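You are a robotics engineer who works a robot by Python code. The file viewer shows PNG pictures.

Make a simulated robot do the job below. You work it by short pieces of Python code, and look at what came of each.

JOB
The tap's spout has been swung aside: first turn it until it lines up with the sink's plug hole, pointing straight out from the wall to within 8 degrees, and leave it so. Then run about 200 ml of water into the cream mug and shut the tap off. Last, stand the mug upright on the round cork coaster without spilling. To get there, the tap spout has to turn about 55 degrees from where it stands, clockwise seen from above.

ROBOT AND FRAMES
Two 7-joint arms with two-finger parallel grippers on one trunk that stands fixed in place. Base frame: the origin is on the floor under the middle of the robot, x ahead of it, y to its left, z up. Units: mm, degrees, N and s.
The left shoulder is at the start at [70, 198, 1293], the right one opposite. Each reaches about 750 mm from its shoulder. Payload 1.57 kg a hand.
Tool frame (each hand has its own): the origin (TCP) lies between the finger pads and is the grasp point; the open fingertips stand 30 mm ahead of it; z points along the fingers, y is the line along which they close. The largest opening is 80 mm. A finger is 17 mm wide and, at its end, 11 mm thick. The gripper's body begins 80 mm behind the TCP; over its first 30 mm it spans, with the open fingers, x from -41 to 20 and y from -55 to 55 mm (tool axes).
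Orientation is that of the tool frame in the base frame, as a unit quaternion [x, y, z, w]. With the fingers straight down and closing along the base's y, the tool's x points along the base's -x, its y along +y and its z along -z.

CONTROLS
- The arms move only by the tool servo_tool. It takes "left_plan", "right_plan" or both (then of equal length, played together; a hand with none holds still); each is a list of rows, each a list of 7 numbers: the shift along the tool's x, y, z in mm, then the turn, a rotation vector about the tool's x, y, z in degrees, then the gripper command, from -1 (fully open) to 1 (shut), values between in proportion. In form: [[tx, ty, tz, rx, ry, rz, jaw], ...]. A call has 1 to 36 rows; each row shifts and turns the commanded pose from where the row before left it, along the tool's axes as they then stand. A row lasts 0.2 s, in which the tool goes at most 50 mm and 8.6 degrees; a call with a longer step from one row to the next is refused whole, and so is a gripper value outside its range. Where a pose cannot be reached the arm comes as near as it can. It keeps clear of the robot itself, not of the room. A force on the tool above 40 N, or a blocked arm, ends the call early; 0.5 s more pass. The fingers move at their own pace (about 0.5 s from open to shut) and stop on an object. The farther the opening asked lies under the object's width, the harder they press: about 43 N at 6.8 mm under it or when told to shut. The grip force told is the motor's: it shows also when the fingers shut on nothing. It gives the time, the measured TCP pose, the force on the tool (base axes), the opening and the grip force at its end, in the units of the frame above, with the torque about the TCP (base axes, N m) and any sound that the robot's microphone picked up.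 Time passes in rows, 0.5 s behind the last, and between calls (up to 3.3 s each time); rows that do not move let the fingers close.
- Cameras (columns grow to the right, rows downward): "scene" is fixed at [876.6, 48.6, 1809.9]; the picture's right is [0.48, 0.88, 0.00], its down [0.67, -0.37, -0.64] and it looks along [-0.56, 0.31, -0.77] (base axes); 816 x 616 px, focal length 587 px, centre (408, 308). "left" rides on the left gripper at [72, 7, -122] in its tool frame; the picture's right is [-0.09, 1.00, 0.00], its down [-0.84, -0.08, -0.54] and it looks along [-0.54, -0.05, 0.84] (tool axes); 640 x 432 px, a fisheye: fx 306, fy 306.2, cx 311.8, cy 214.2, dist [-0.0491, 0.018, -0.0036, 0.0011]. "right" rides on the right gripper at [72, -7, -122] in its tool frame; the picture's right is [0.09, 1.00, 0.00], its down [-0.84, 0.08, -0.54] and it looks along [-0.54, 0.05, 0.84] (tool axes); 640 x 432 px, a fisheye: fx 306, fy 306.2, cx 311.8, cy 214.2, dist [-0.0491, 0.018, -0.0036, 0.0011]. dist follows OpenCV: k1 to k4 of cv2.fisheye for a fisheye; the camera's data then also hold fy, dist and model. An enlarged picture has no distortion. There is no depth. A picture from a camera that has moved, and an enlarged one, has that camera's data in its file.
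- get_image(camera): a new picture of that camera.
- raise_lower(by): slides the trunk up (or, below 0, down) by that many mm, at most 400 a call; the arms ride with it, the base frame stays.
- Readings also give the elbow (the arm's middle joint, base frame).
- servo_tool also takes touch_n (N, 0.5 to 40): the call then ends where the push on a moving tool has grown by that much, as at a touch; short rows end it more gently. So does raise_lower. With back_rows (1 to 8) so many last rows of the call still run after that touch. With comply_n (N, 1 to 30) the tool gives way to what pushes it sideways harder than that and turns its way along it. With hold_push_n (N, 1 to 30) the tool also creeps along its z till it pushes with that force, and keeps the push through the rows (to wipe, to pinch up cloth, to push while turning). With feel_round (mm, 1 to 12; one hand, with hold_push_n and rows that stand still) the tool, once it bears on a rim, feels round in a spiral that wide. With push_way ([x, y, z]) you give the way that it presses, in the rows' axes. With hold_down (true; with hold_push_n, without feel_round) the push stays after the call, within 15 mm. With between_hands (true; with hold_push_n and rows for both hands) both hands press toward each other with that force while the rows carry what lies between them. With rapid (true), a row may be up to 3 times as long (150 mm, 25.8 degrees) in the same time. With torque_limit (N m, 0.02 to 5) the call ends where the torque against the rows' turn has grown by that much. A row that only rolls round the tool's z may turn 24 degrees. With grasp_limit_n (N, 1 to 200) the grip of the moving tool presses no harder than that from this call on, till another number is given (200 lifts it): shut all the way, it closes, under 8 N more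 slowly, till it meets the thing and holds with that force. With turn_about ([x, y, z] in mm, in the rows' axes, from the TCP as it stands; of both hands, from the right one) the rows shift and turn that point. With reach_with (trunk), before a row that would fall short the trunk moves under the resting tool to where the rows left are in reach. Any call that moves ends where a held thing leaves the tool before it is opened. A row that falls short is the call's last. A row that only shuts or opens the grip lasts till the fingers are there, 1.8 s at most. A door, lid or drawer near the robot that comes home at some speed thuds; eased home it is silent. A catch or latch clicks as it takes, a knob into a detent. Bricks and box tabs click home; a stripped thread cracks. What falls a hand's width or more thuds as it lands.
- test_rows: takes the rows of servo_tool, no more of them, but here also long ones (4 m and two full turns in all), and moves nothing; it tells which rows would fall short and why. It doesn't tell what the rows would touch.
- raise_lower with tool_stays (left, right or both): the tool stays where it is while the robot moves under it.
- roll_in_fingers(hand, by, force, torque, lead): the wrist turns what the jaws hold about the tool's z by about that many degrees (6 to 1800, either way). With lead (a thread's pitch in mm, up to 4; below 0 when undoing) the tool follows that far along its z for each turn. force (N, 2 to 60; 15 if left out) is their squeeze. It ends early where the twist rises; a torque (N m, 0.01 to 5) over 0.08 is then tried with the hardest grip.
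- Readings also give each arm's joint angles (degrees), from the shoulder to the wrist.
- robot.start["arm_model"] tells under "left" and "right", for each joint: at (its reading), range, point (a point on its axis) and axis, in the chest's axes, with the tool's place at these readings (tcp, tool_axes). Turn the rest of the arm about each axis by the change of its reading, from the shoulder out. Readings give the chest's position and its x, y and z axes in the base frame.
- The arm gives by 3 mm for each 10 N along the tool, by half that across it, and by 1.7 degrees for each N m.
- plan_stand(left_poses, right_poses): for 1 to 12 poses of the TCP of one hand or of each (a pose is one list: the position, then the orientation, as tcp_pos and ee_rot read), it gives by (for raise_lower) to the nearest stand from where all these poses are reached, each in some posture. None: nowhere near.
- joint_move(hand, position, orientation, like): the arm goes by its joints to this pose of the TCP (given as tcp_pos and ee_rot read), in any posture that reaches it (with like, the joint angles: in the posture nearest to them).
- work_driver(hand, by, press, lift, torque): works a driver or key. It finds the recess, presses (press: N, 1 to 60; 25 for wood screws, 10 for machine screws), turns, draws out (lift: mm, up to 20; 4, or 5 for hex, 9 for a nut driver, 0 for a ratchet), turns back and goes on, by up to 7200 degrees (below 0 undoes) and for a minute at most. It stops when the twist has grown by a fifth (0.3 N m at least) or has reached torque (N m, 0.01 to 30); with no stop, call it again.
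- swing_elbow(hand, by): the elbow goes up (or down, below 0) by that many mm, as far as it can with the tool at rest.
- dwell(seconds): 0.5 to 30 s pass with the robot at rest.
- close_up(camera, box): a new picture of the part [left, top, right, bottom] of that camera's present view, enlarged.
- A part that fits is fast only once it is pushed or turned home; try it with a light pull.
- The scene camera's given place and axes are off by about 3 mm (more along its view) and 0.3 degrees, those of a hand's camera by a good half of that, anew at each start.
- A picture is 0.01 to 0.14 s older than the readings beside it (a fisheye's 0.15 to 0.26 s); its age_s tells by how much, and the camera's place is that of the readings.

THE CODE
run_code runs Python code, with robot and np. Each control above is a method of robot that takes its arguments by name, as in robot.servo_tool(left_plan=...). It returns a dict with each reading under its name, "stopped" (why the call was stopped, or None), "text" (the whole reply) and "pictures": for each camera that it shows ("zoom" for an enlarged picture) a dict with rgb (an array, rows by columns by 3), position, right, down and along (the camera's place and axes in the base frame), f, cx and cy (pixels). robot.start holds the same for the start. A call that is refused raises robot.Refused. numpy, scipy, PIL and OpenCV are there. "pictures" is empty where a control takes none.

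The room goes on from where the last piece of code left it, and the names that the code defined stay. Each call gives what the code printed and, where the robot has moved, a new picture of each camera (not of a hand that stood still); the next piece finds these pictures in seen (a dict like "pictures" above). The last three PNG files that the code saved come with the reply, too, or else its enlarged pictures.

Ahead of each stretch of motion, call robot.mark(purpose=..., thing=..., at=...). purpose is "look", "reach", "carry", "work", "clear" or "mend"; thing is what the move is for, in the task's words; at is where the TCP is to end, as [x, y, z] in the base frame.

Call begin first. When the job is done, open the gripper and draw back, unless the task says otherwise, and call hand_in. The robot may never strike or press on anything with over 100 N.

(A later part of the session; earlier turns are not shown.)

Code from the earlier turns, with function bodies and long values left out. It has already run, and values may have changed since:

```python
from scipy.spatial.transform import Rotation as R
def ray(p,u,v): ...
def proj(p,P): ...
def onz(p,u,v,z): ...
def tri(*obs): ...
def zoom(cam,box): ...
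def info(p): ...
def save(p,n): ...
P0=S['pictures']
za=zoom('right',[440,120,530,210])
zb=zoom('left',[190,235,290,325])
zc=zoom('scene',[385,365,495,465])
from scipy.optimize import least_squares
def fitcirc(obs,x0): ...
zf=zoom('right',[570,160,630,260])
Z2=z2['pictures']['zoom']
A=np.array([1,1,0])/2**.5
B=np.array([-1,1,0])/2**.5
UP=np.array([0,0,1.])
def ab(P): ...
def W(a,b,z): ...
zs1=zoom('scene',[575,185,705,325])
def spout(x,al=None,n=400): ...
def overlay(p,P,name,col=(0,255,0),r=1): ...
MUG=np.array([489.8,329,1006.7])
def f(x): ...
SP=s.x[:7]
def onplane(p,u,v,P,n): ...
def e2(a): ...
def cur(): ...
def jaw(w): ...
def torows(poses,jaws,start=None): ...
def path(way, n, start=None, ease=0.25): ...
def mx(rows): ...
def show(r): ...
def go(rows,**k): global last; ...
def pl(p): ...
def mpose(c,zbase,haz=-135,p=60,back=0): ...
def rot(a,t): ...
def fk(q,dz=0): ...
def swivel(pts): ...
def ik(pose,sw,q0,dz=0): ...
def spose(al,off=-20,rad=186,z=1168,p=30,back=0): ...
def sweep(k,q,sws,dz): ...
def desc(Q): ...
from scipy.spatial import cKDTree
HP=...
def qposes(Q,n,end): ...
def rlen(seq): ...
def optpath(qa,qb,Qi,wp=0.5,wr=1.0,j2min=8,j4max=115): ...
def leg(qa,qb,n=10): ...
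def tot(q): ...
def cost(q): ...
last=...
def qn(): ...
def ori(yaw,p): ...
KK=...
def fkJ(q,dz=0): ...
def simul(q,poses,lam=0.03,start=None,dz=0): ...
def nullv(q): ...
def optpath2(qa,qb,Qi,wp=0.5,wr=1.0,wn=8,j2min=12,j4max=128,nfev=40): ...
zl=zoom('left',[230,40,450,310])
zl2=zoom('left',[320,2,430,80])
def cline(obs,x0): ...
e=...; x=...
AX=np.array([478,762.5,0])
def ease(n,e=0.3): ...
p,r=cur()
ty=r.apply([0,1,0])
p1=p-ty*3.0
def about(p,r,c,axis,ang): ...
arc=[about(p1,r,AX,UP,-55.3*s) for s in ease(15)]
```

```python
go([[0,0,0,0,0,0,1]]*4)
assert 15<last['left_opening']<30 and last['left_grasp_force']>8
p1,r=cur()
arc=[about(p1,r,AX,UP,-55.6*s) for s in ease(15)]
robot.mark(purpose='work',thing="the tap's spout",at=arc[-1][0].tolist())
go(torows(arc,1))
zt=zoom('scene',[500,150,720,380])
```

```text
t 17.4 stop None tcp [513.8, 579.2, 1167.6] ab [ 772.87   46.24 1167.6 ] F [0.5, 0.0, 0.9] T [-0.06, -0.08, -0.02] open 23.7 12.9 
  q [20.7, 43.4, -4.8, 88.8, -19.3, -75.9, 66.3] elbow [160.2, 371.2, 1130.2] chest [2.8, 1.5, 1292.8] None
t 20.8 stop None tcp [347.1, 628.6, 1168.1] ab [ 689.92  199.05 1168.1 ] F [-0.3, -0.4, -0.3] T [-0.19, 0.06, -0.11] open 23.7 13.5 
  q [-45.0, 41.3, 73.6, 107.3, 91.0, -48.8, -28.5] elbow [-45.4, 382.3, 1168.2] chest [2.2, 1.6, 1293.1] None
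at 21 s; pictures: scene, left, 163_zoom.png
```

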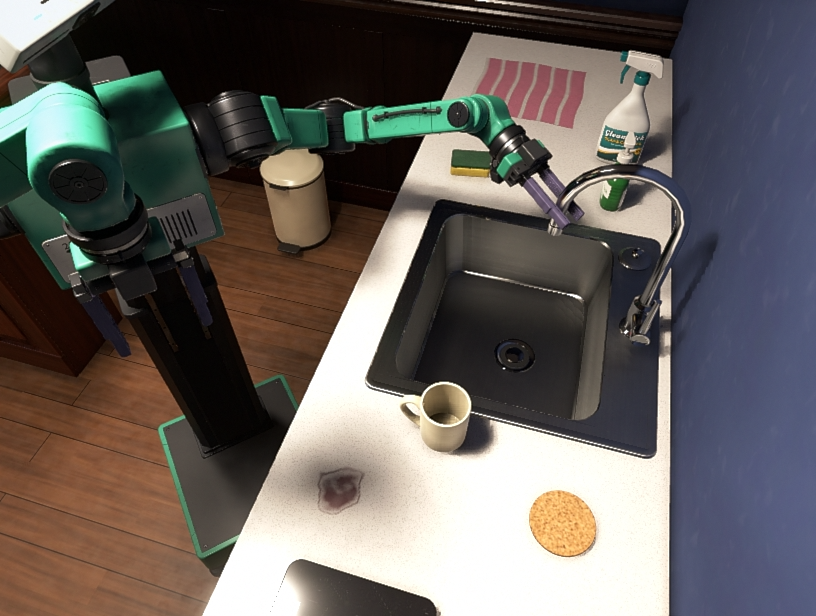

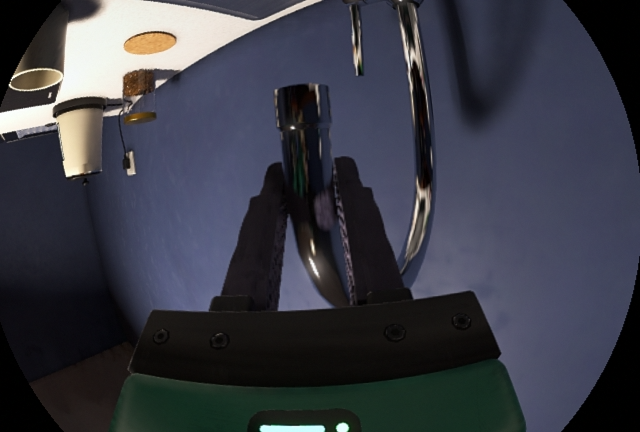

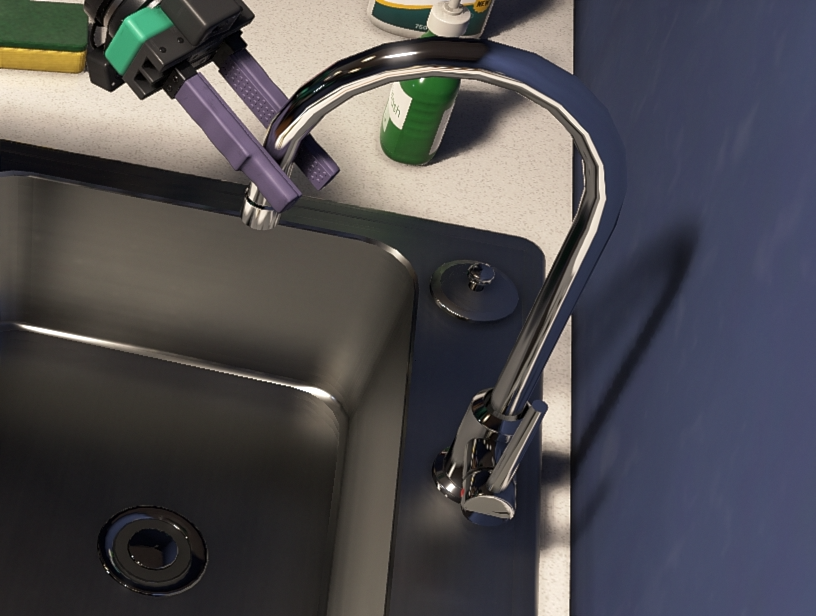

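```python
x,e=tri((zt,260,214),(seen['left'],301,89));print('tip',ab(x),e,'azimuth',np.degrees(np.arctan2(*(x-AX)[[1,0]])));TIP=x
assert abs(np.degrees(np.arctan2(*(x-AX)[[1,0]]))+135)<3
SP2=SP.copy();SP2[:2]=AX[:2];T1=cKDTree(spout(SP2,-135))
p,r=cur()
post=(p-r.apply([0,0,60]),r)
GM=mpose(MUG,911)
a=path([post],4,ease=0.0)
a=[(p,r)]*3+[(p-r.apply([0,0,d]),r) for d in(8,28,60)]
b=path([(W(545,170,1170),ori(22,30)),(W(525,-40,1075),ori(42,52)),mpose(MUG,911,back=50)],12,start=post,ease=0.12)
c=[mpose(MUG,911,back=d) for d in(33,19,9,3,0)]
ps=a+b+c;rows=torows(ps,jaw(48));print(mx(rows),[round(T1.query(p+r.apply(HP*[1,.7,1]))[0].min()) for p,r in ps])
print(np.array([ab(p) for p,r in ps]).round())
o=simul(qn(),ps);print(o[-6],o[-1])
print(robot.test_rows(left_plan=torows(ps+[KK['over'],KK['sink']],0))['text'])
```

```text
tip [ 686.06  204.8  1118.22] [2.1, 2.1] azimuth -136.0886166725357
(np.float64(49.9), np.float64(5.8)) [34, 34, 34, 36, 34, 41, 40, 66, 96, 110, 127, 153, 186, 223, 260, 300, 332, 343, 339, 337, 335, 334, 334]
[[ 690.  199. 1168.]
 [ 690.  199. 1168.]
 [ 690.  199. 1168.]
 [ 684.  203. 1171.]
 [ 669.  214. 1178.]
 [ 644.  232. 1189.]
 [ 628.  226. 1188.]
 [ 583.  206. 1182.]
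 [ 551.  181. 1174.]
 [ 541.  153. 1164.]
 [ 537.  116. 1150.]
 [ 535.   75. 1133.]
 [ 533.   32. 1114.]
 [ 529.   -9. 1093.]
 [ 524.  -45. 1072.]
 [ 511.  -76. 1047.]
 [ 492. -104. 1019.]
 [ 485. -114. 1009.]
 [ 493. -114.  995.]
 [ 500. -114.  982.]
 [ 505. -114.  974.]
 [ 508. -114.  969.]
 [ 510. -114.  966.]]
(array([   4.39,   29.7 ,  -26.39,  126.56,   -0.42, -108.14,   74.75]), np.float64(0.00037042093005876323), np.float64(30.552470478147292)) (array([  2.9 ,  30.84, -25.79, 117.79,  -0.02, -97.72,  75.18]), np.float64(6.960847312601004e-05), np.float64(33.05492436469528))
left hand would fall short: row 9, 10, 11, 12, 13, 14, 15, 16, 17, 18, 19, 20, 21, 22, 23, 24 (row 9: joint 4 at its end (1 is at the shoulder); short by 9.0 mm and 1.0 degrees; another posture of the arm reaches the last pose; with reach_with the robot looks for a place from which the rows are in reach)
at 21 s; pictures: scene
```

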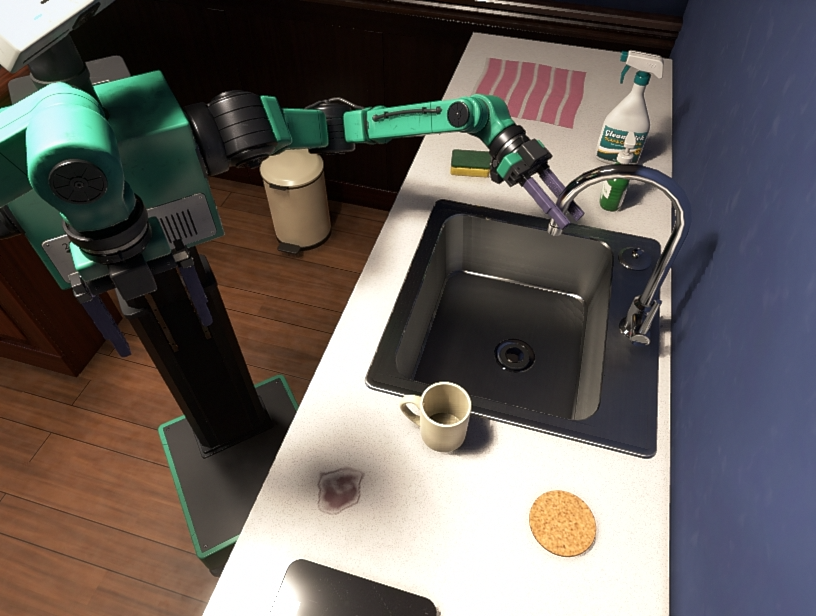

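```python
b=path([(W(612,205,1120),ori(20,31)),(W(575,40,1050),ori(36,46)),(W(505,-92,1025),ori(44,57)),mpose(MUG,911,back=38)],14,start=post,ease=0.1)
c=[mpose(MUG,911,back=d) for d in(25,14,6,2,0)]
ps=a+b+c;rows=torows(ps,jaw(48));print(mx(rows),[round(T1.query(p+r.apply(HP*[1,.7,1]))[0].min()) for p,r in ps])
hp=np.array([MUG*[1,1,0]+e2(-135)*rr+UP*z for rr,z in[(41,992),(50,995),(60,993),(68,984),(72,969),(70,955),(62,944),(52,935)]])
TM=cKDTree(np.vstack([hp]+[MUG+e2(t)*40-UP*h for t in range(0,360,10) for h in(0,30,60)]))
FP=np.array([[sx,sy*w,z] for sx in(-8,8) for sy in(-1,1) for w in(24,36) for z in(30,10,-10,-30)],float)
print([round(TM.query(p+r.apply(FP))[0].min()) for p,r in ps])
o=simul(qn(),ps);print(np.array([x[0] for x in o])[::3].round())
t=robot.test_rows(left_plan=torows(ps+[KK['over'],KK['sink']],0))['text'];print(t)
```

```text
(np.float64(39.2), np.float64(6.7)) [34, 34, 34, 36, 34, 41, 41, 39, 40, 51, 73, 104, 138, 172, 205, 239, 275, 307, 332, 340, 338, 336, 335, 334, 334]
[289, 289, 289, 292, 300, 315, 305, 279, 254, 226, 192, 153, 115, 80, 47, 19, 8, 7, 18, 25, 24, 21, 16, 14, 13]
[[ -45.   42.   73.  107.   91.  -49.  -29.]
 [ -45.   41.   75.  108.   92.  -50.  -29.]
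 [ -49.   32.   82.  115.   93.  -55.  -28.]
 [ -54.   23.   62.  134.   53.  -50.    6.]
 [ -40.   29.   32.  139.   15.  -68.   38.]
 [ -18.   38.    0.  136.    3.  -92.   61.]
 [   3.   30.  -24.  126.   -1. -106.   73.]
 [   3.   30.  -25.  120.   -1. -101.   74.]
 [   3.   30.  -25.  118.   -1.  -98.   74.]]
every row is in reach
at 21 s; pictures: scene
```

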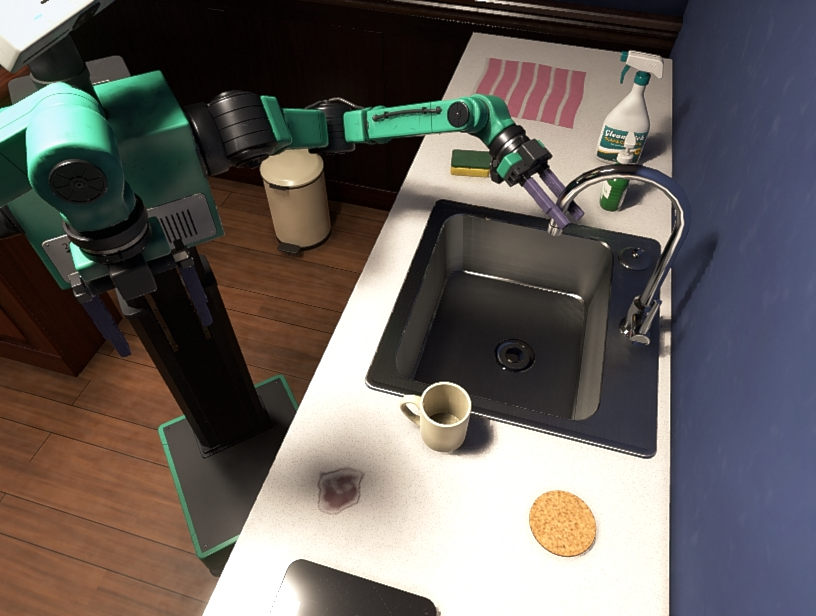

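```python
a=[(p-r.apply([0,0,d]),r) for d in(10,32,62)]
b=path([(W(608,205,1122),ori(20,32)),(W(580,50,1080),ori(35,46)),(W(510,-85,1052),ori(43,57)),mpose(MUG,911,back=50)],15,start=a[-1],ease=0.1)
c=[mpose(MUG,911,back=d) for d in(36,23,13,6,2,0)]
ps=a+b+c;rows=[[0,0,0,0,0,0,jaw(48)]]+torows(ps,jaw(48));print(mx(rows),[round(T1.query(p_+r_.apply(FP))[0].min()) for p_,r_ in ps])
cl=[round(TM.query(p_+r_.apply(FP))[0].min()) for p_,r_ in ps];print(cl)
t=robot.test_rows(left_plan=torows(ps+[KK['over'],KK['sink']],0))['text'];print(t)
assert 'every' in t and min(cl[:-6])>=22
robot.mark(purpose='reach',thing="the cream mug",at=GM[0].tolist())
go(rows,grasp_limit_n=200);print(GM[0])
zm=zoom('left',[200,60,430,300]);zm2=zoom('scene',[350,340,490,470])
```

```text
(np.float64(37.6), np.float64(6.6)) [23, 22, 35, 35, 38, 43, 47, 62, 88, 119, 151, 184, 219, 255, 287, 316, 346, 355, 355, 355, 355, 355, 355, 355]
[293, 302, 316, 307, 282, 258, 234, 202, 166, 130, 97, 67, 42, 30, 25, 22, 21, 25, 25, 24, 21, 16, 14, 13]
every row is in reach
Traceback (most recent call last):
  File "code37", line 8, in <module>
    assert 'every' in t and min(cl[:-6])>=22
           ^^^^^^^^^^^^^^^^^^^^^^^^^^^^^^^^^
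AssertionError
at 21 s; pictures: scene
```

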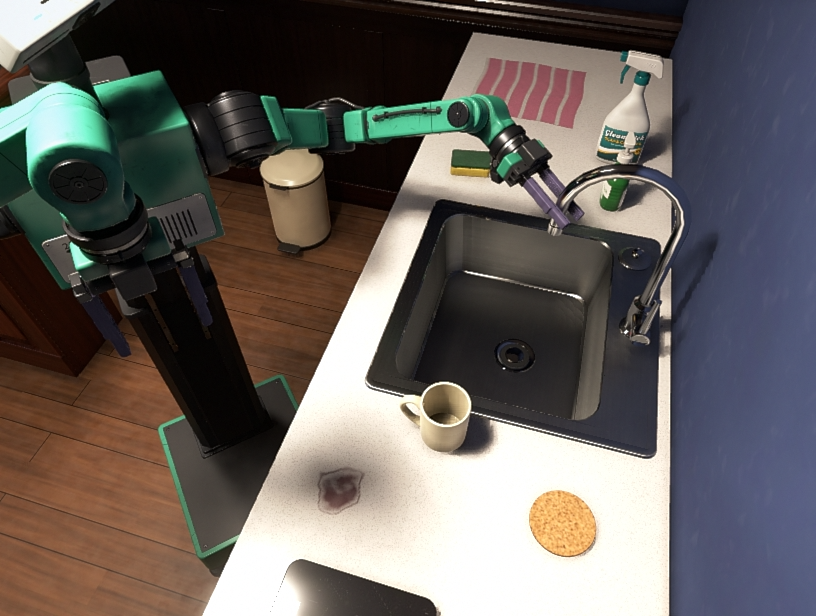

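```python
robot.mark(purpose='reach',thing="the cream mug",at=GM[0].tolist())
go(rows);print(GM[0])
zm=zoom('left',[200,60,430,300]);zm2=zoom('scene',[350,340,490,470])
```

```text
t 26.7 stop None tcp [440.5, 282.4, 963.0] ab [ 511.17 -111.79  963.  ] F [-0.1, 0.5, -0.1] T [0.02, 0.0, 0.03] open 47.6 0.0 
  q [4.0, 35.9, -29.2, 118.8, 3.2, -97.4, 79.9] elbow [109.3, 330.3, 1085.6] chest [2.6, 0.6, 1293.4] None
[441.01 280.21 966.  ]
at 27 s; pictures: scene, left, 172_zoom.png, 173_zoom.png
```

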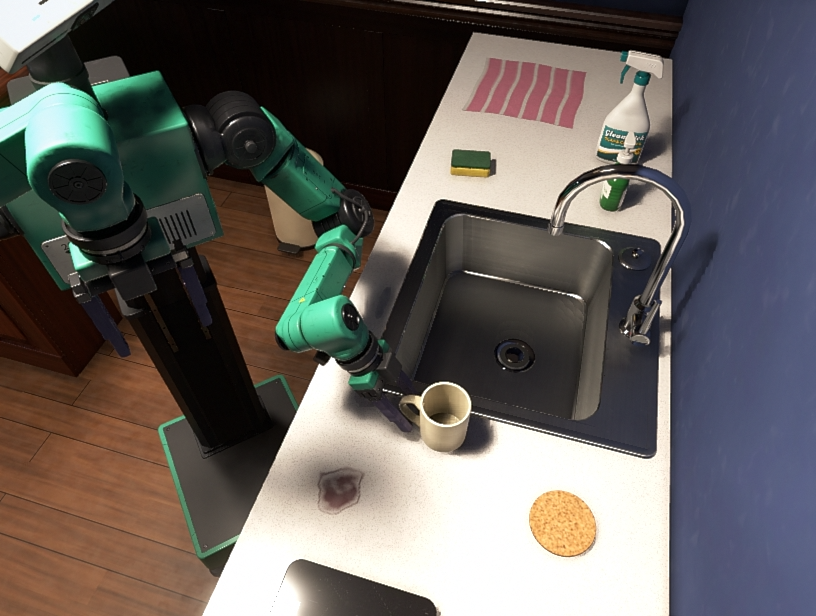

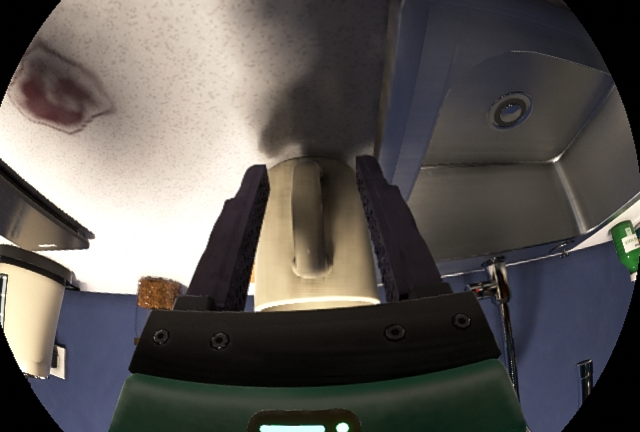

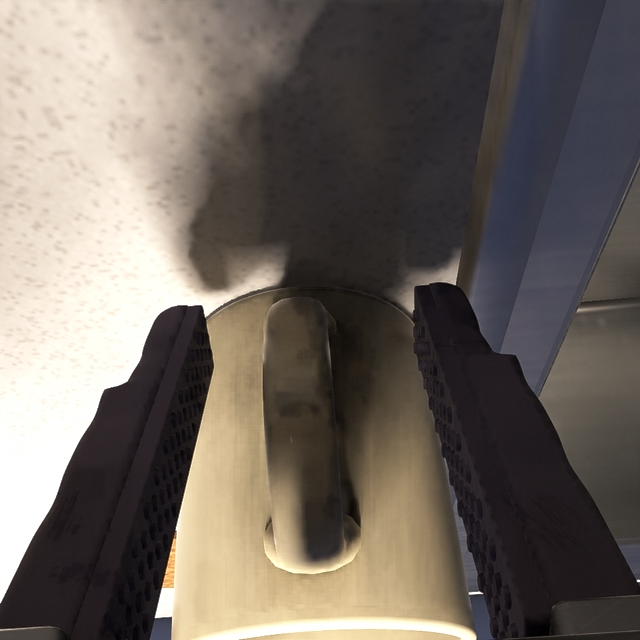

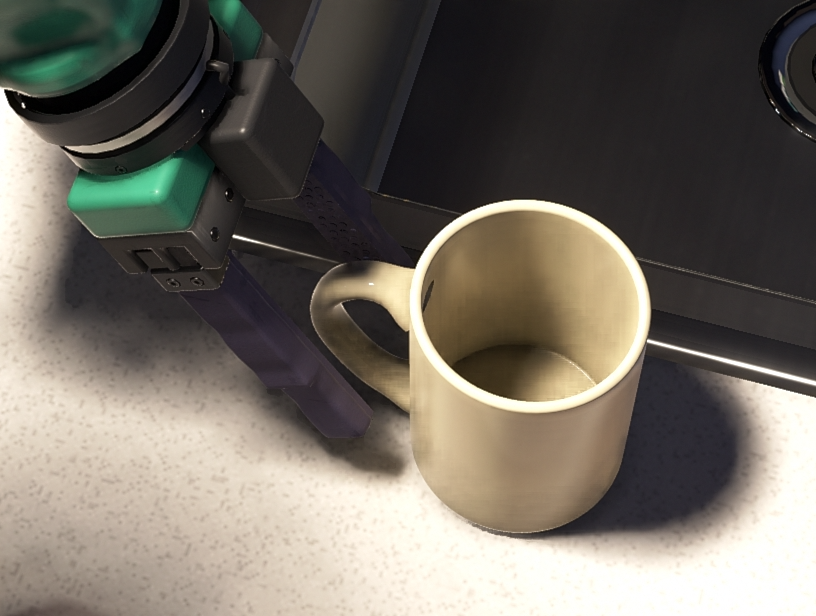

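```python
p,r=cur();print('orientation err',(GM[1].inv()*r).as_rotvec(degrees=True),'mug ab',ab(MUG))
for (u,v),rr in(((300,430),76),((264,430),73),((336,430),73),((312,540),42),((299,320),56),((308,560),64)):
    q=onplane(zm,u,v,MUG-A*rr,A);print(ab(q),r.inv().apply(q-p))
for u,v in((174,600),(470,600)):
    o,d=ray(zm,u,v);n=np.cross(d,UP);n/=np.linalg.norm(n);print('silhouette dist',(MUG-o)@n)
print('handle in tool',r.inv().apply(hp-p).round())
zt2=zoom('scene',[525,165,615,250]);save(zt2,'o1.png')
zt3=zoom('left',[455,245,535,325]);save(zt3,'o2.png')
```

```text
orientation err [-0.57 -0.1   0.1 ] mug ab [ 578.98 -113.7  1006.7 ]
[ 502.98 -114.39  974.93] [  1.1   -2.45 -14.45]
[ 505.98 -121.36  972.81] [ -0.45  -9.45 -11.19]
[ 505.98 -107.87  974.05] [ -1.05   4.05 -12.12]
[ 536.98 -115.26  984.99] [-33.36  -3.35  -6.11]
[ 522.98 -114.58  936.43] [ 3.1  -3.08 28.88]
[ 514.98 -114.96  995.74] [-19.72  -2.87 -26.44]
silhouette dist -41.27722007709503
silhouette dist 36.61685082327438
handle in tool [[-38.  -2. -12.]
 [-31.  -2. -19.]
 [-22.  -2. -22.]
 [-10.  -2. -18.]
 [  1.  -2.  -7.]
 [  6.  -2.   6.]
 [  4.  -2.  19.]
 [  0.  -2.  32.]]
at 27 s; pictures: o1.png, o2.png
```

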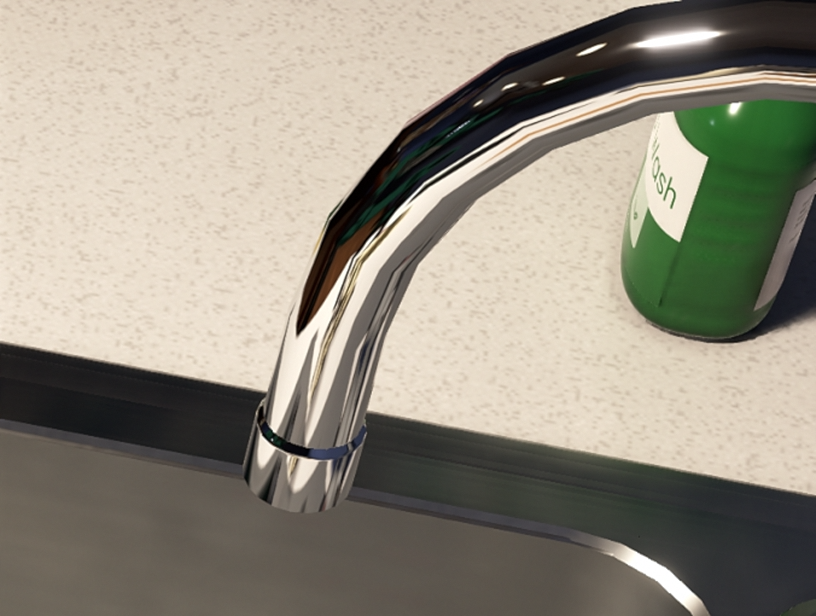

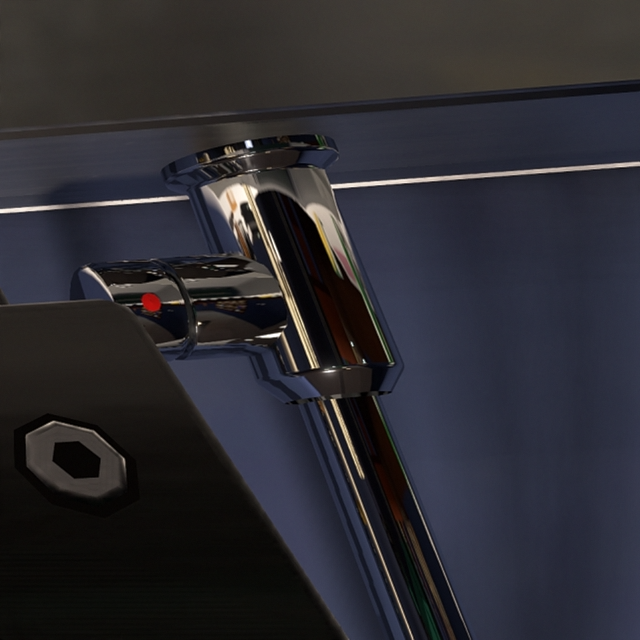

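```python
for q in((297,480),(313,425),(336,325),(375,235)): print(ab(onplane(zt2,*q,W(0,201,0),B)))
go([[0,-2.7,0,0,0,0,jaw(24)],[0,0,0,0,0,0,1],[0,0,0,0,0,0,1]])
p,r=cur();PG,RGm=p,r
MB=W(579,-115.3,911)   # mug base centre
mug_t=r.inv().apply(MB-p);print(mug_t)
def held(c,turn):
    q=R.from_euler('z',turn,degrees=True)*RGm;return np.array(c)-q.apply(mug_t),q
for turn in(20,27,35):
    k=held(W(675,202,745),turn);H=np.array([ab(x) for x in k[0]+k[1].apply(HP)]);print(turn,H[np.argsort(H[:,0])[:4]].round().tolist(),ab(k[0]-k[1].apply([0,0,210])))
```

```text
[ 687.54  201.   1120.82]
[ 687.93  201.   1138.27]
[ 687.29  201.   1168.49]
[ 690.62  201.   1195.42]
t 30.8 stop None tcp [443.1, 279.3, 963.5] ab [ 510.81 -115.82  963.5 ] F [0.7, 0.5, 1.2] T [-0.06, -0.11, -0.05] open 13.8 13.1 
  q [4.5, 36.4, -30.1, 118.7, 3.3, -97.0, 80.8] elbow [111.4, 333.9, 1085.7] chest [2.6, 0.3, 1293.5] None
[-32.09   0.39  79.85]
20 [[448.0, 152.0, 876.0], [465.0, 105.0, 876.0], [467.0, 159.0, 841.0], [484.0, 112.0, 841.0]] [510.99 141.51 978.42]
27 [[455.0, 125.0, 876.0], [473.0, 134.0, 841.0], [478.0, 81.0, 876.0], [490.0, 143.0, 899.0]] [519.58 121.97 978.42]
35 [[468.0, 95.0, 876.0], [485.0, 107.0, 841.0], [497.0, 54.0, 876.0], [500.0, 118.0, 899.0]] [532.23 101.12 978.42]
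at 31 s; pictures: scene, left
```

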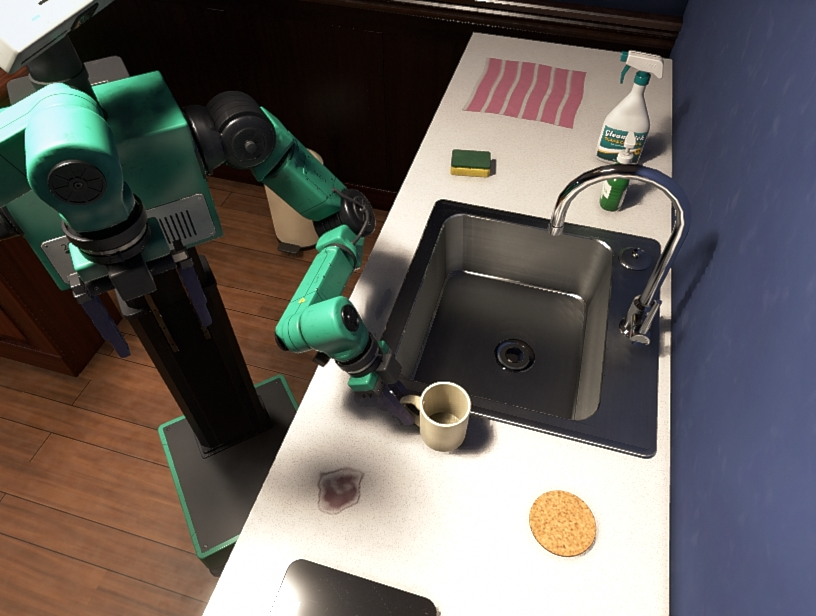

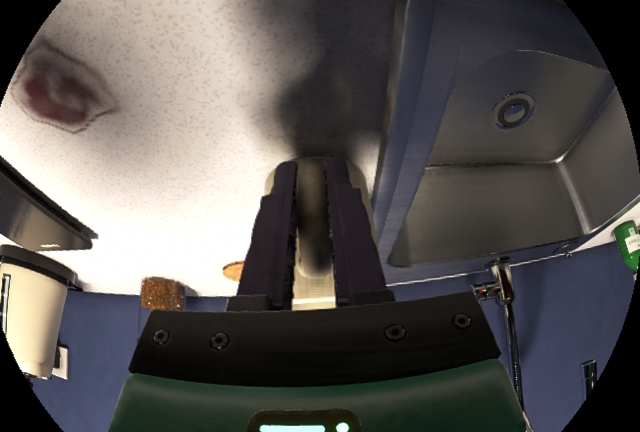

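```python
way=[held(MB+UP*32,0),held(W(600,-50,958),7),held(W(650,95,945),25),held(W(680,190,860),40),held(W(683,202,760),42)]
ps=path(way,24,ease=0.22);rows=torows(ps,1);print(mx(rows))
print(np.array([np.r_[ab(p_+r_.apply(mug_t)),ab(p_+r_.apply([100,7,-130]))] for p_,r_ in ps]).round())
t=robot.test_rows(left_plan=torows(ps+[held(W(683,202,738),42)],1))['text'];print(t,simul(qn(),ps)[-1]);assert 'every' in t
robot.mark(purpose='carry',thing="the cream mug",at=held(W(683,202,745),42)[0].tolist())
go([[0,0,0,0,0,0,1]],grasp_limit_n=200)
assert last['left_grasp_force']>30
go(rows)
d0=robot.dwell(seconds=1.5);show(d0);last=d0
zk=zoom('scene',[455,255,585,385])
```

```text
(np.float64(30.7), np.float64(3.2))
[[ 579. -115.  914.  359. -109. 1028.]
 [ 579. -115.  923.  359. -109. 1036.]
 [ 579. -115.  935.  359. -109. 1049.]
 [ 579. -114.  945.  359. -110. 1059.]
 [ 584.  -97.  952.  364. -102. 1066.]
 [ 595.  -65.  957.  375.  -80. 1071.]
 [ 604.  -38.  958.  385.  -64. 1072.]
 [ 613.  -11.  957.  396.  -50. 1071.]
 [ 623.   16.  955.  408.  -35. 1069.]
 [ 632.   43.  953.  421.  -20. 1066.]
 [ 641.   68.  949.  433.   -6. 1063.]
 [ 649.   91.  946.  446.    6. 1059.]
 [ 656.  114.  939.  458.   17. 1052.]
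 [ 665.  137.  925.  471.   30. 1039.]
 [ 672.  158.  907.  485.   42. 1020.]
 [ 677.  176.  886.  496.   50.  999.]
 [ 680.  188.  865.  506.   53.  978.]
 [ 681.  193.  844.  509.   55.  958.]
 [ 682.  197.  821.  512.   58.  935.]
 [ 683.  200.  800.  513.   59.  914.]
 [ 683.  201.  783.  514.   59.  897.]
 [ 683.  202.  770.  515.   59.  884.]
 [ 683.  202.  763.  515.   59.  876.]
 [ 683.  202.  760.  515.   59.  874.]]
every row is in reach (array([ -6.  ,  35.52,  -1.77,  72.4 ,   5.03, -65.7 ,  90.82]), np.float64(0.0011008615354580562), np.float64(47.304226883012916))
t 31.7 stop None tcp [442.0, 279.8, 963.8] ab [ 510.39 -114.69  963.8 ] F [-1.3, -0.3, 2.1] T [-0.1, -0.06, -0.04] open 13.7 42.8 
  q [4.6, 36.4, -29.8, 118.6, 3.8, -97.0, 80.4] elbow [112.1, 333.4, 1085.4] chest [2.4, 0.2, 1293.6] None
t 37.7 stop None tcp [336.0, 559.6, 813.0] ab [633.28 158.11 813.  ] F [-0.3, 0.5, -2.3] T [-0.15, 0.02, -0.04] open 13.7 42.8 
  q [-6.5, 34.7, -0.3, 73.1, 4.1, -66.4, 89.6] elbow [72.6, 340.8, 1086.5] chest [3.6, 2.8, 1293.5] None
t 39.2 stop None tcp [335.8, 559.5, 812.8] ab [633.07 158.18 812.8 ] F [-0.1, -0.6, -3.6] T [-0.18, 0.04, -0.04] open 13.7 42.5 
  q [-6.5, 34.7, -0.3, 73.1, 4.2, -66.4, 89.6] elbow [72.6, 340.8, 1086.5] chest [3.6, 2.7, 1293.5] None
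at 39 s; pictures: scene, left, 183_zoom.png
```

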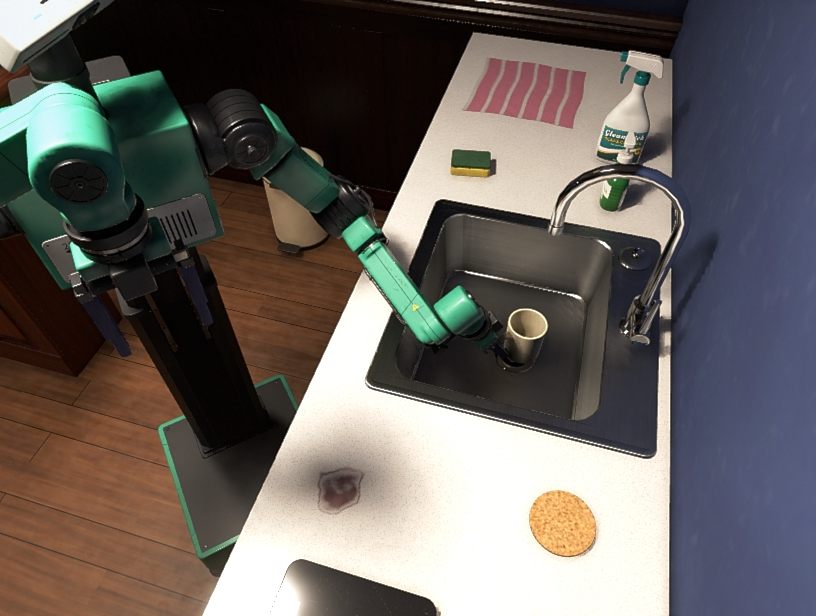

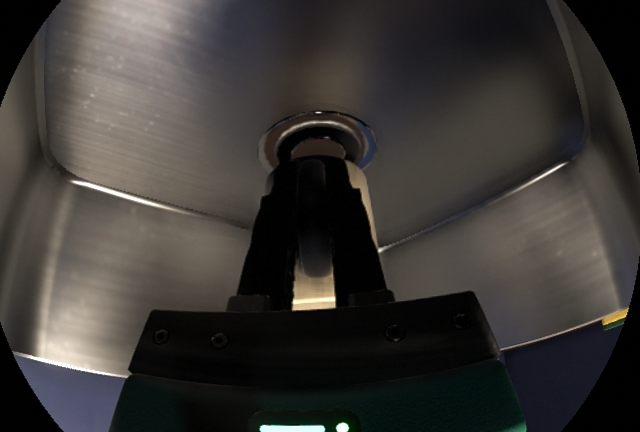

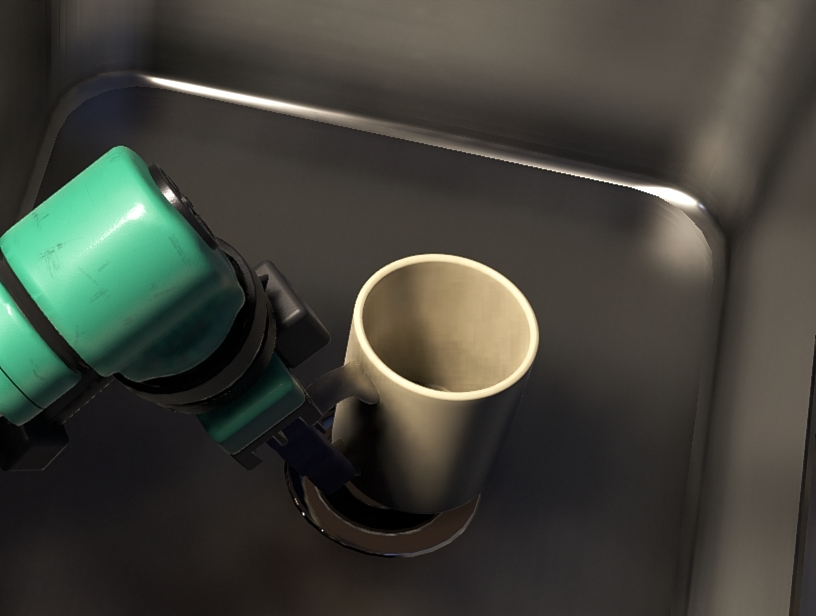

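```python
p,r=cur()
go(torows([(p-UP*d,r) for d in(4,8,11,13,15,17,19,21,23,25,27)],1),touch_n=3.5)
print(last['text'])
p,r=cur();print('mug base',ab(p+r.apply(mug_t)))
```

```text
t 41.8 stop stopped in row 10 (left hand): the force on the tool changed by as much as was asked; the commanded pose now lies on the row's line, as far along as the tool got tcp [336.3, 560.1, 793.4] ab [633.85 158.25 793.4 ] F [-0.1, -0.4, -1.3] T [-0.07, -0.01, 0.03] open 13.7 43.3 
  q [-3.9, 33.5, -2.3, 67.0, 2.9, -62.3, 90.5] elbow [81.8, 336.8, 1083.5] chest [3.6, 1.0, 1293.9] None
time_s: 41.8
left_tcp_pos: [336.3, 560.1, 793.4]
left_ee_rot: [-0.663, 0.7, 0.185, 0.19]
left_ft_force: [-0.1, -0.4, -1.3]
left_torque: [-0.07, -0.01, 0.03]
left_opening: 13.7
left_grasp_force: 43.3
left_joint angles: [-3.9, 33.5, -2.3, 67.0, 2.9, -62.3, 90.5]
left_elbow: [81.8, 336.8, 1083.5]
right_tcp_pos: [391.1, 2.7, 1302.5]
right_ee_rot: [-0.001, 1.0, -0.001, -0.001]
right_ft_force: [-0.4, 0.8, -0.2]
right_torque: [-0.01, 0.0, 0.01]
right_opening: 80.1
right_grasp_force: 0.0
right_joint angles: [116.8, 19.6, -75.6, 96.7, 119.4, -108.5, 85.3]
right_elbow: [285.9, -256.6, 1409.7]
left joints allow a turn about the tool's z of: [300.0, -120.0]
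trunk travel left (down, up): [-867.0, 73.0]
chest position: [3.6, 1.0, 1293.9]
chest axes: [[1.0, 0.0, -0.0021], [0.0, 1.0, -0.0013], [0.0021, 0.0013, 1.0]]
stopped in row 10 (left hand): the force on the tool changed by as much as was asked; the commanded pose now lies on the row's line, as far along as the tool got
mug base [684.18 204.59 741.19]
at 42 s; pictures: scene, left
```

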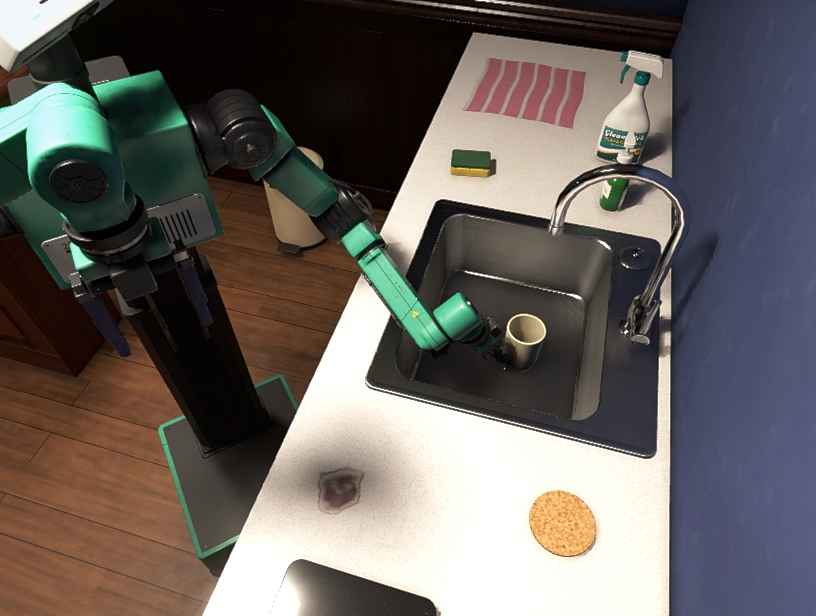

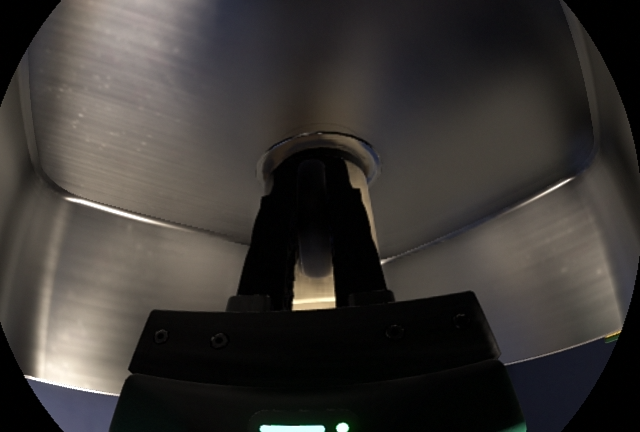

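```python
PS,RS=cur()
LV=(W(877.7,136,1050),ori(55,26))
def back(k,d): return k[0]-k[1].apply([0,0,d]),k[1]
a=[back((PS,RS),d) for d in(8,28,55)]
b=path([(W(622,118,915),ori(80,54)),(W(710,98,1025),ori(66,39)),back(LV,62)],12,start=a[-1],ease=0.08)
c=[back(LV,d) for d in(44,28,15,6,1.5,0)]
ps=a+b+c;rows=[[0,0,0,0,0,0,jaw(38)]]+torows(ps,jaw(38));print(mx(rows))
HP2=np.vstack([FP*[1,.85,1],HP[12:]])
print('hand-spout',[round(T1.query(p_+r_.apply(HP2))[0].min()) for p_,r_ in ps])
print('wrist-spout',[round(T1.query(p_+r_.apply([0,0,-210]))[0].min()) for p_,r_ in ps])
print(np.array([np.r_[ab(p_),ab(p_+r_.apply([100,7,-130]))] for p_,r_ in ps]).round()[::2])
o=simul(qn(),ps);print(np.array([x[0] for x in o])[::3].round())
HINGE=W(877.5,150,967)
t=robot.test_rows(left_plan=torows(ps+[about(*LV,HINGE,A,25)],0))['text'];print(t,ab(about(*LV,HINGE,A,25)[0]))
```

```text
(np.float64(34.0), np.float64(4.5))
hand-spout [206, 197, 189, 182, 172, 160, 141, 117, 95, 76, 64, 55, 52, 45, 40, 39, 34, 34, 34, 34, 34]
Traceback (most recent call last):
  File "code43", line 11, in <module>
    print('wrist-spout',[round(T1.query(p_+r_.apply([0,0,-210]))[0].min()) for p_,r_ in ps])
                               ^^^^^^^^^^^^^^^^^^^^^^^^^^^^^^^^^^^^^^^^
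AttributeError: 'float' object has no attribute 'min'
at 42 s; pictures: none, as the robot has not moved
```

```python
print('wrist-spout',[round(T1.query(p_+r_.apply([0,0,-210]))[0]) for p_,r_ in ps])
print(np.array([np.r_[ab(p_),ab(p_+r_.apply([100,7,-130]))] for p_,r_ in ps]).round()[::2])
o=simul(qn(),ps);print(np.array([x[0] for x in o])[2::3].round())
HINGE=W(877.5,150,967)
t=robot.test_rows(left_plan=torows(ps+[about(*LV,HINGE,A,25)],0))['text'];print(t,ab(about(*LV,HINGE,A,25)[0]))
```

```text
wrist-spout [225, 223, 224, 225, 226, 228, 231, 229, 222, 213, 201, 183, 161, 134, 120, 111, 105, 101, 99, 98, 98]
[[ 631.  155.  800.  513.   58.  861.]
 [ 613.  139.  841.  496.   42.  901.]
 [ 617.  125.  888.  490.   35.  940.]
 [ 633.  112.  944.  494.   34.  980.]
 [ 675.  101.  995.  524.   37. 1013.]
 [ 723.   99. 1034.  566.   50. 1033.]
 [ 776.  110. 1062.  617.   77. 1043.]
 [ 823.  126. 1077.  663.  105. 1044.]
 [ 853.  132. 1062.  693.  111. 1029.]
 [ 872.  135. 1053.  713.  114. 1020.]
 [ 878.  136. 1050.  718.  115. 1017.]]
[[-11.  33.   2.  84.   3. -74.  91.]
 [-15.  37.   4. 100.   1. -82.  86.]
 [-11.  45.   4. 102.  -1. -81.  80.]
 [ -4.  52.   2.  93.  -1. -67.  74.]
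 [  7.  57.  -3.  74.  -1. -47.  71.]
 [ 26.  52. -15.  51.  -3. -35.  67.]
 [ 34.  50. -19.  40.  -4. -30.  66.]]
every row is in reach [ 877.7   102.23 1036.31]
at 42 s; pictures: scene
```

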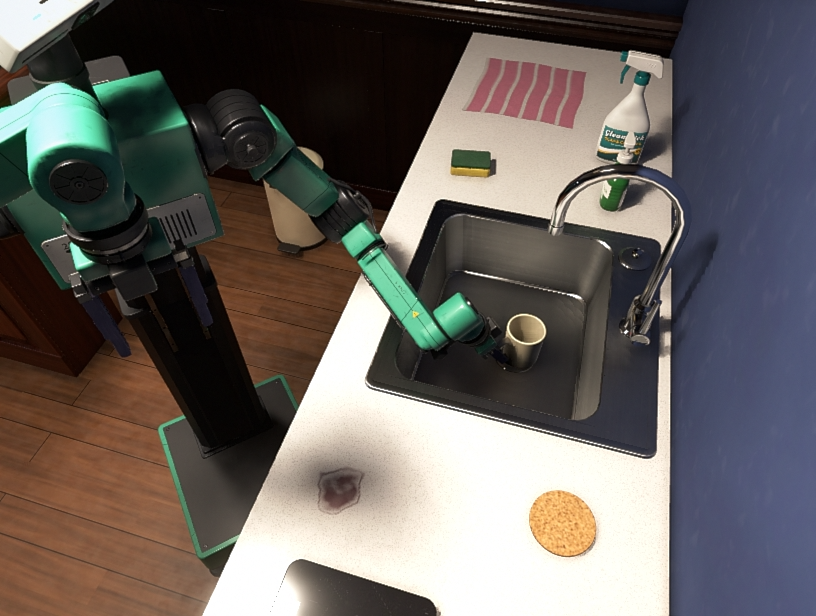

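```python
dv=UP*.5-RS.apply([0,0,.5]);dv/=np.linalg.norm(dv)
a=[(PS+dv*d,RS) for d in(8,28,56)]
b=path([(W(626,122,915),ori(80,54)),(W(710,98,1025),ori(66,39)),back(LV,62)],12,start=a[-1],ease=0.08)
ps=a+b+c;rows=[[0,0,0,0,0,0,jaw(38)]]+torows(ps,jaw(38));print(mx(rows),np.array([RS.inv().apply(p_-PS) for p_,r_ in ps[:6]]).round())
robot.mark(purpose='reach',thing="the tap's lever",at=LV[0].tolist())
go(rows);print(ab(LV[0]))
zm=zoom('left',[200,5,430,280]);zk=zoom('scene',[485,295,565,380])
u,v=proj(P0['right'],W(684,204,810))[0];RB=[int(u-26),int(v-26),int(u+26),int(v+26)];zr=zoom('right',RB)
```

```text
(np.float64(33.9), np.float64(4.5)) [[  -2.    0.   -8.]
 [  -7.    0.  -27.]
 [ -15.    0.  -54.]
 [ -19.   -5.  -70.]
 [ -28.  -14.  -98.]
 [ -38.  -22. -124.]]
t 47.3 stop None tcp [523.7, 717.9, 1047.4] ab [ 877.94  137.32 1047.4 ] F [0.1, 0.1, 0.6] T [0.0, 0.01, 0.02] open 37.8 0.1 
  q [32.2, 50.1, -17.1, 42.1, -4.4, -30.8, 66.1] elbow [182.4, 383.0, 1167.5] chest [3.6, 2.2, 1294.5] None
[ 877.7  136.  1050. ]
at 47 s; pictures: scene, left, 190_zoom.png, 191_zoom.png, 192_zoom.png
```

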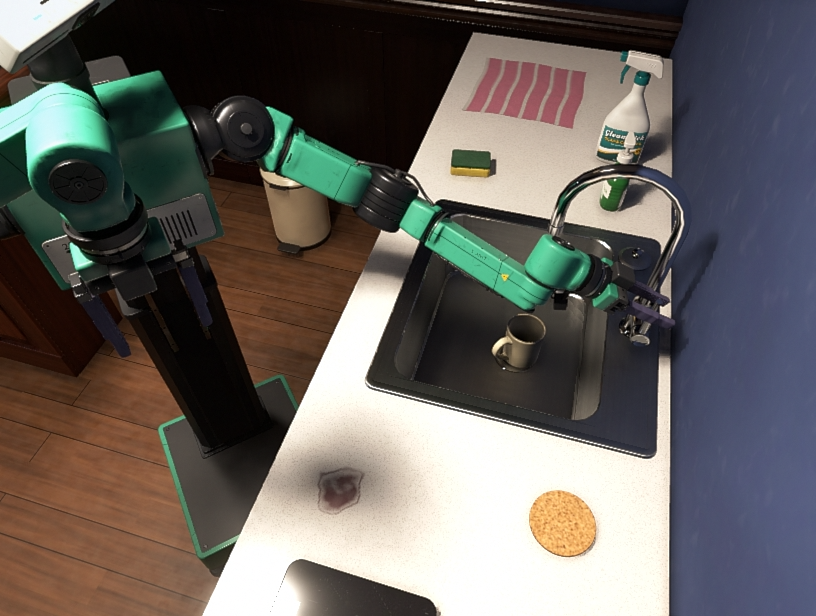

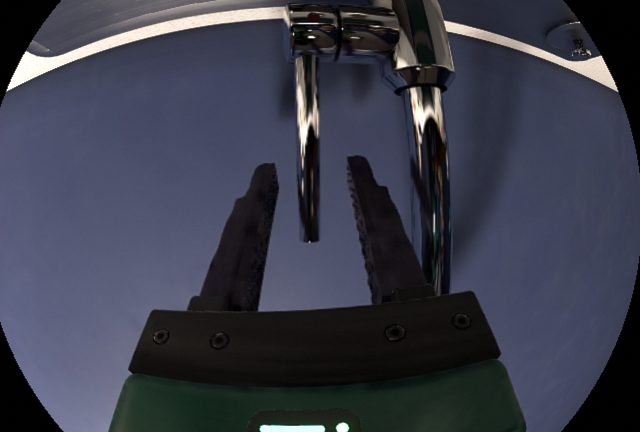

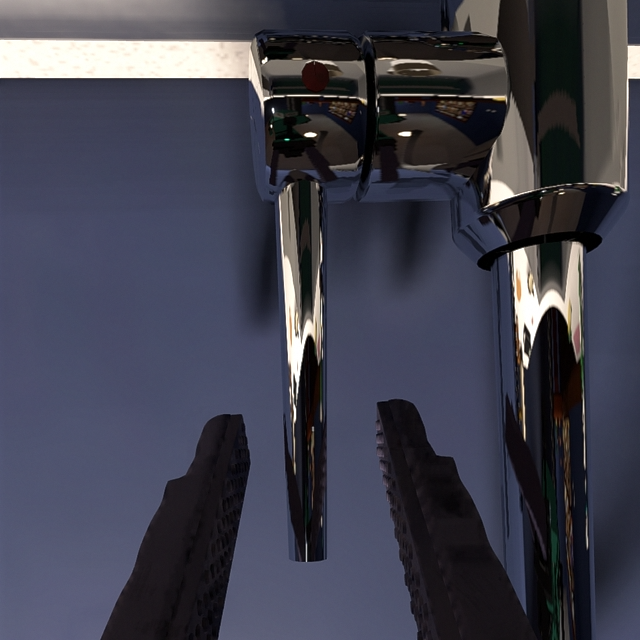

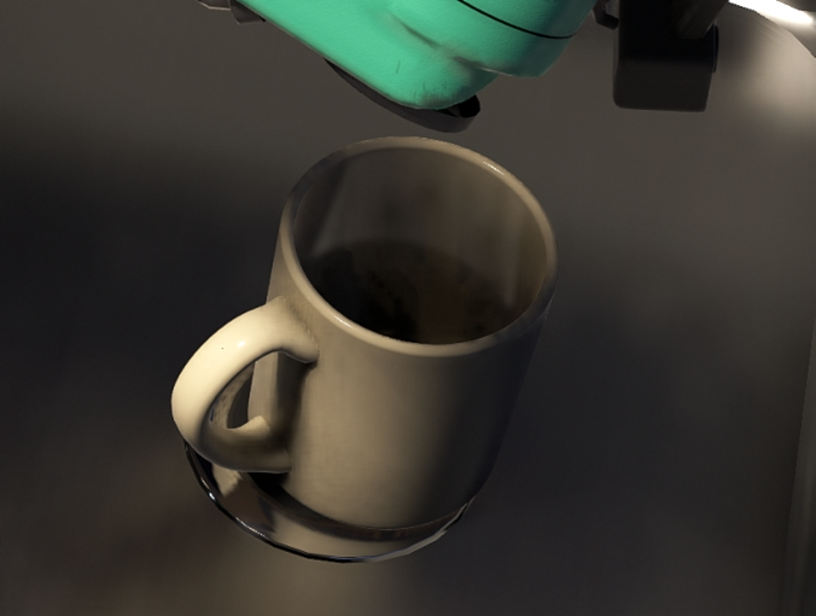

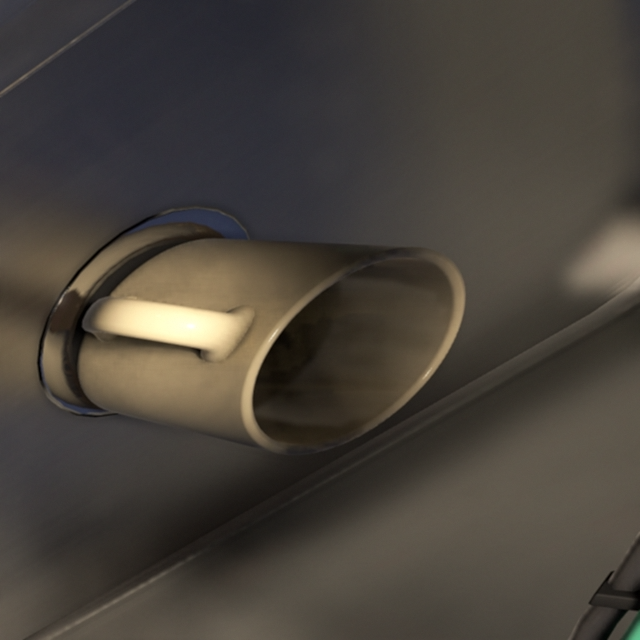

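```python
x,e=fitcirc([(zc,[(438,120),(303,238),(586,250),(445,367)]),(za,[(198,466),(268,521),(414,395),(340,336)]),(zb,[(220,388),(300,337),(410,412)])],[490,329,1006,36]);print('inner rim',x,e)
def hitcyl(p,u,v,c,r):
    o,d=ray(p,u,v);oo=(o-c)[:2];dd=d[:2];b_=oo@dd;a_=dd@dd;t=(-b_+np.sqrt(b_*b_-a_*(oo@oo-r*r)))/a_;return o+t*d
for q in((440,294),(400,296),(360,310),(490,308),(520,333)): print([hitcyl(zc,*q,x[:3],rr)[2].round(1) for rr in(x[3],x[3]-1.5)])
# outer wall radius lower down
for p_,qs in((zc,[(288,400),(563,440),(288,280),(595,290)]),(zb,[(452,245),(290,205),(425,385)])):
  for q in qs:
    o,d=ray(p_,*q);n=np.cross(d,UP);n/=np.linalg.norm(n);print(round((x[:3]-o)@n,1),end=' ')
xm,e=fitcirc([(zk,[(405,137),(280,228),(557,265),(435,356)]),(zr,[(241,405),(295,455),(466,300),(415,248)])],[340,628,837,40]);print('\nrim in sink',ab(xm[:3]),xm[3],e)
MS=xm[:3];RIN=x[3]
p,r=cur()
for q in((307,560),(306,480),(300,185)): y=onplane(zm,*q,W(877.5,0,0),A);print(ab(y),r.inv().apply(y-p))
for q in((362,35),(357,203),(250,120)): print('hub',ab(onplane(zm,*q,W(877.5,0,0),A)))
zt2=zoom('scene',[525,195,585,255])
```

```text
inner rim [ 490.22  328.82 1006.44   35.81] [ 0.3  0.3  0.   0.1 -0.1  0.1 -0.2 -0.3 -0.4  0.2 -0.2]
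[np.float64(917.3), np.float64(919.9)]
[np.float64(916.8), np.float64(919.5)]
[np.float64(916.4), np.float64(919.6)]
[np.float64(917.8), np.float64(920.6)]
[np.float64(915.6), np.float64(919.0)]
38.5 -37.3 39.6 -39.4 37.3 -32.6 38.7 
rim in sink [681.5  204.68 840.17] 39.77111253342476 [ 1.2 -0.5  0.2 -0.8  1.1 -0.1 -0.8 -0.2]
[ 877.5   135.53 1067.42] [-17.63  -1.74  -9.51]
[ 877.5   136.96 1046.96] [ 0.62 -0.27 -0.25]
[877.5  141.36 976.46] [63.53  4.24 31.54]
hub [877.5  158.97 943.21]
hub [877.5 155.  980.9]
hub [877.5  130.76 961.83]
at 47 s; pictures: 194_zoom.png
```

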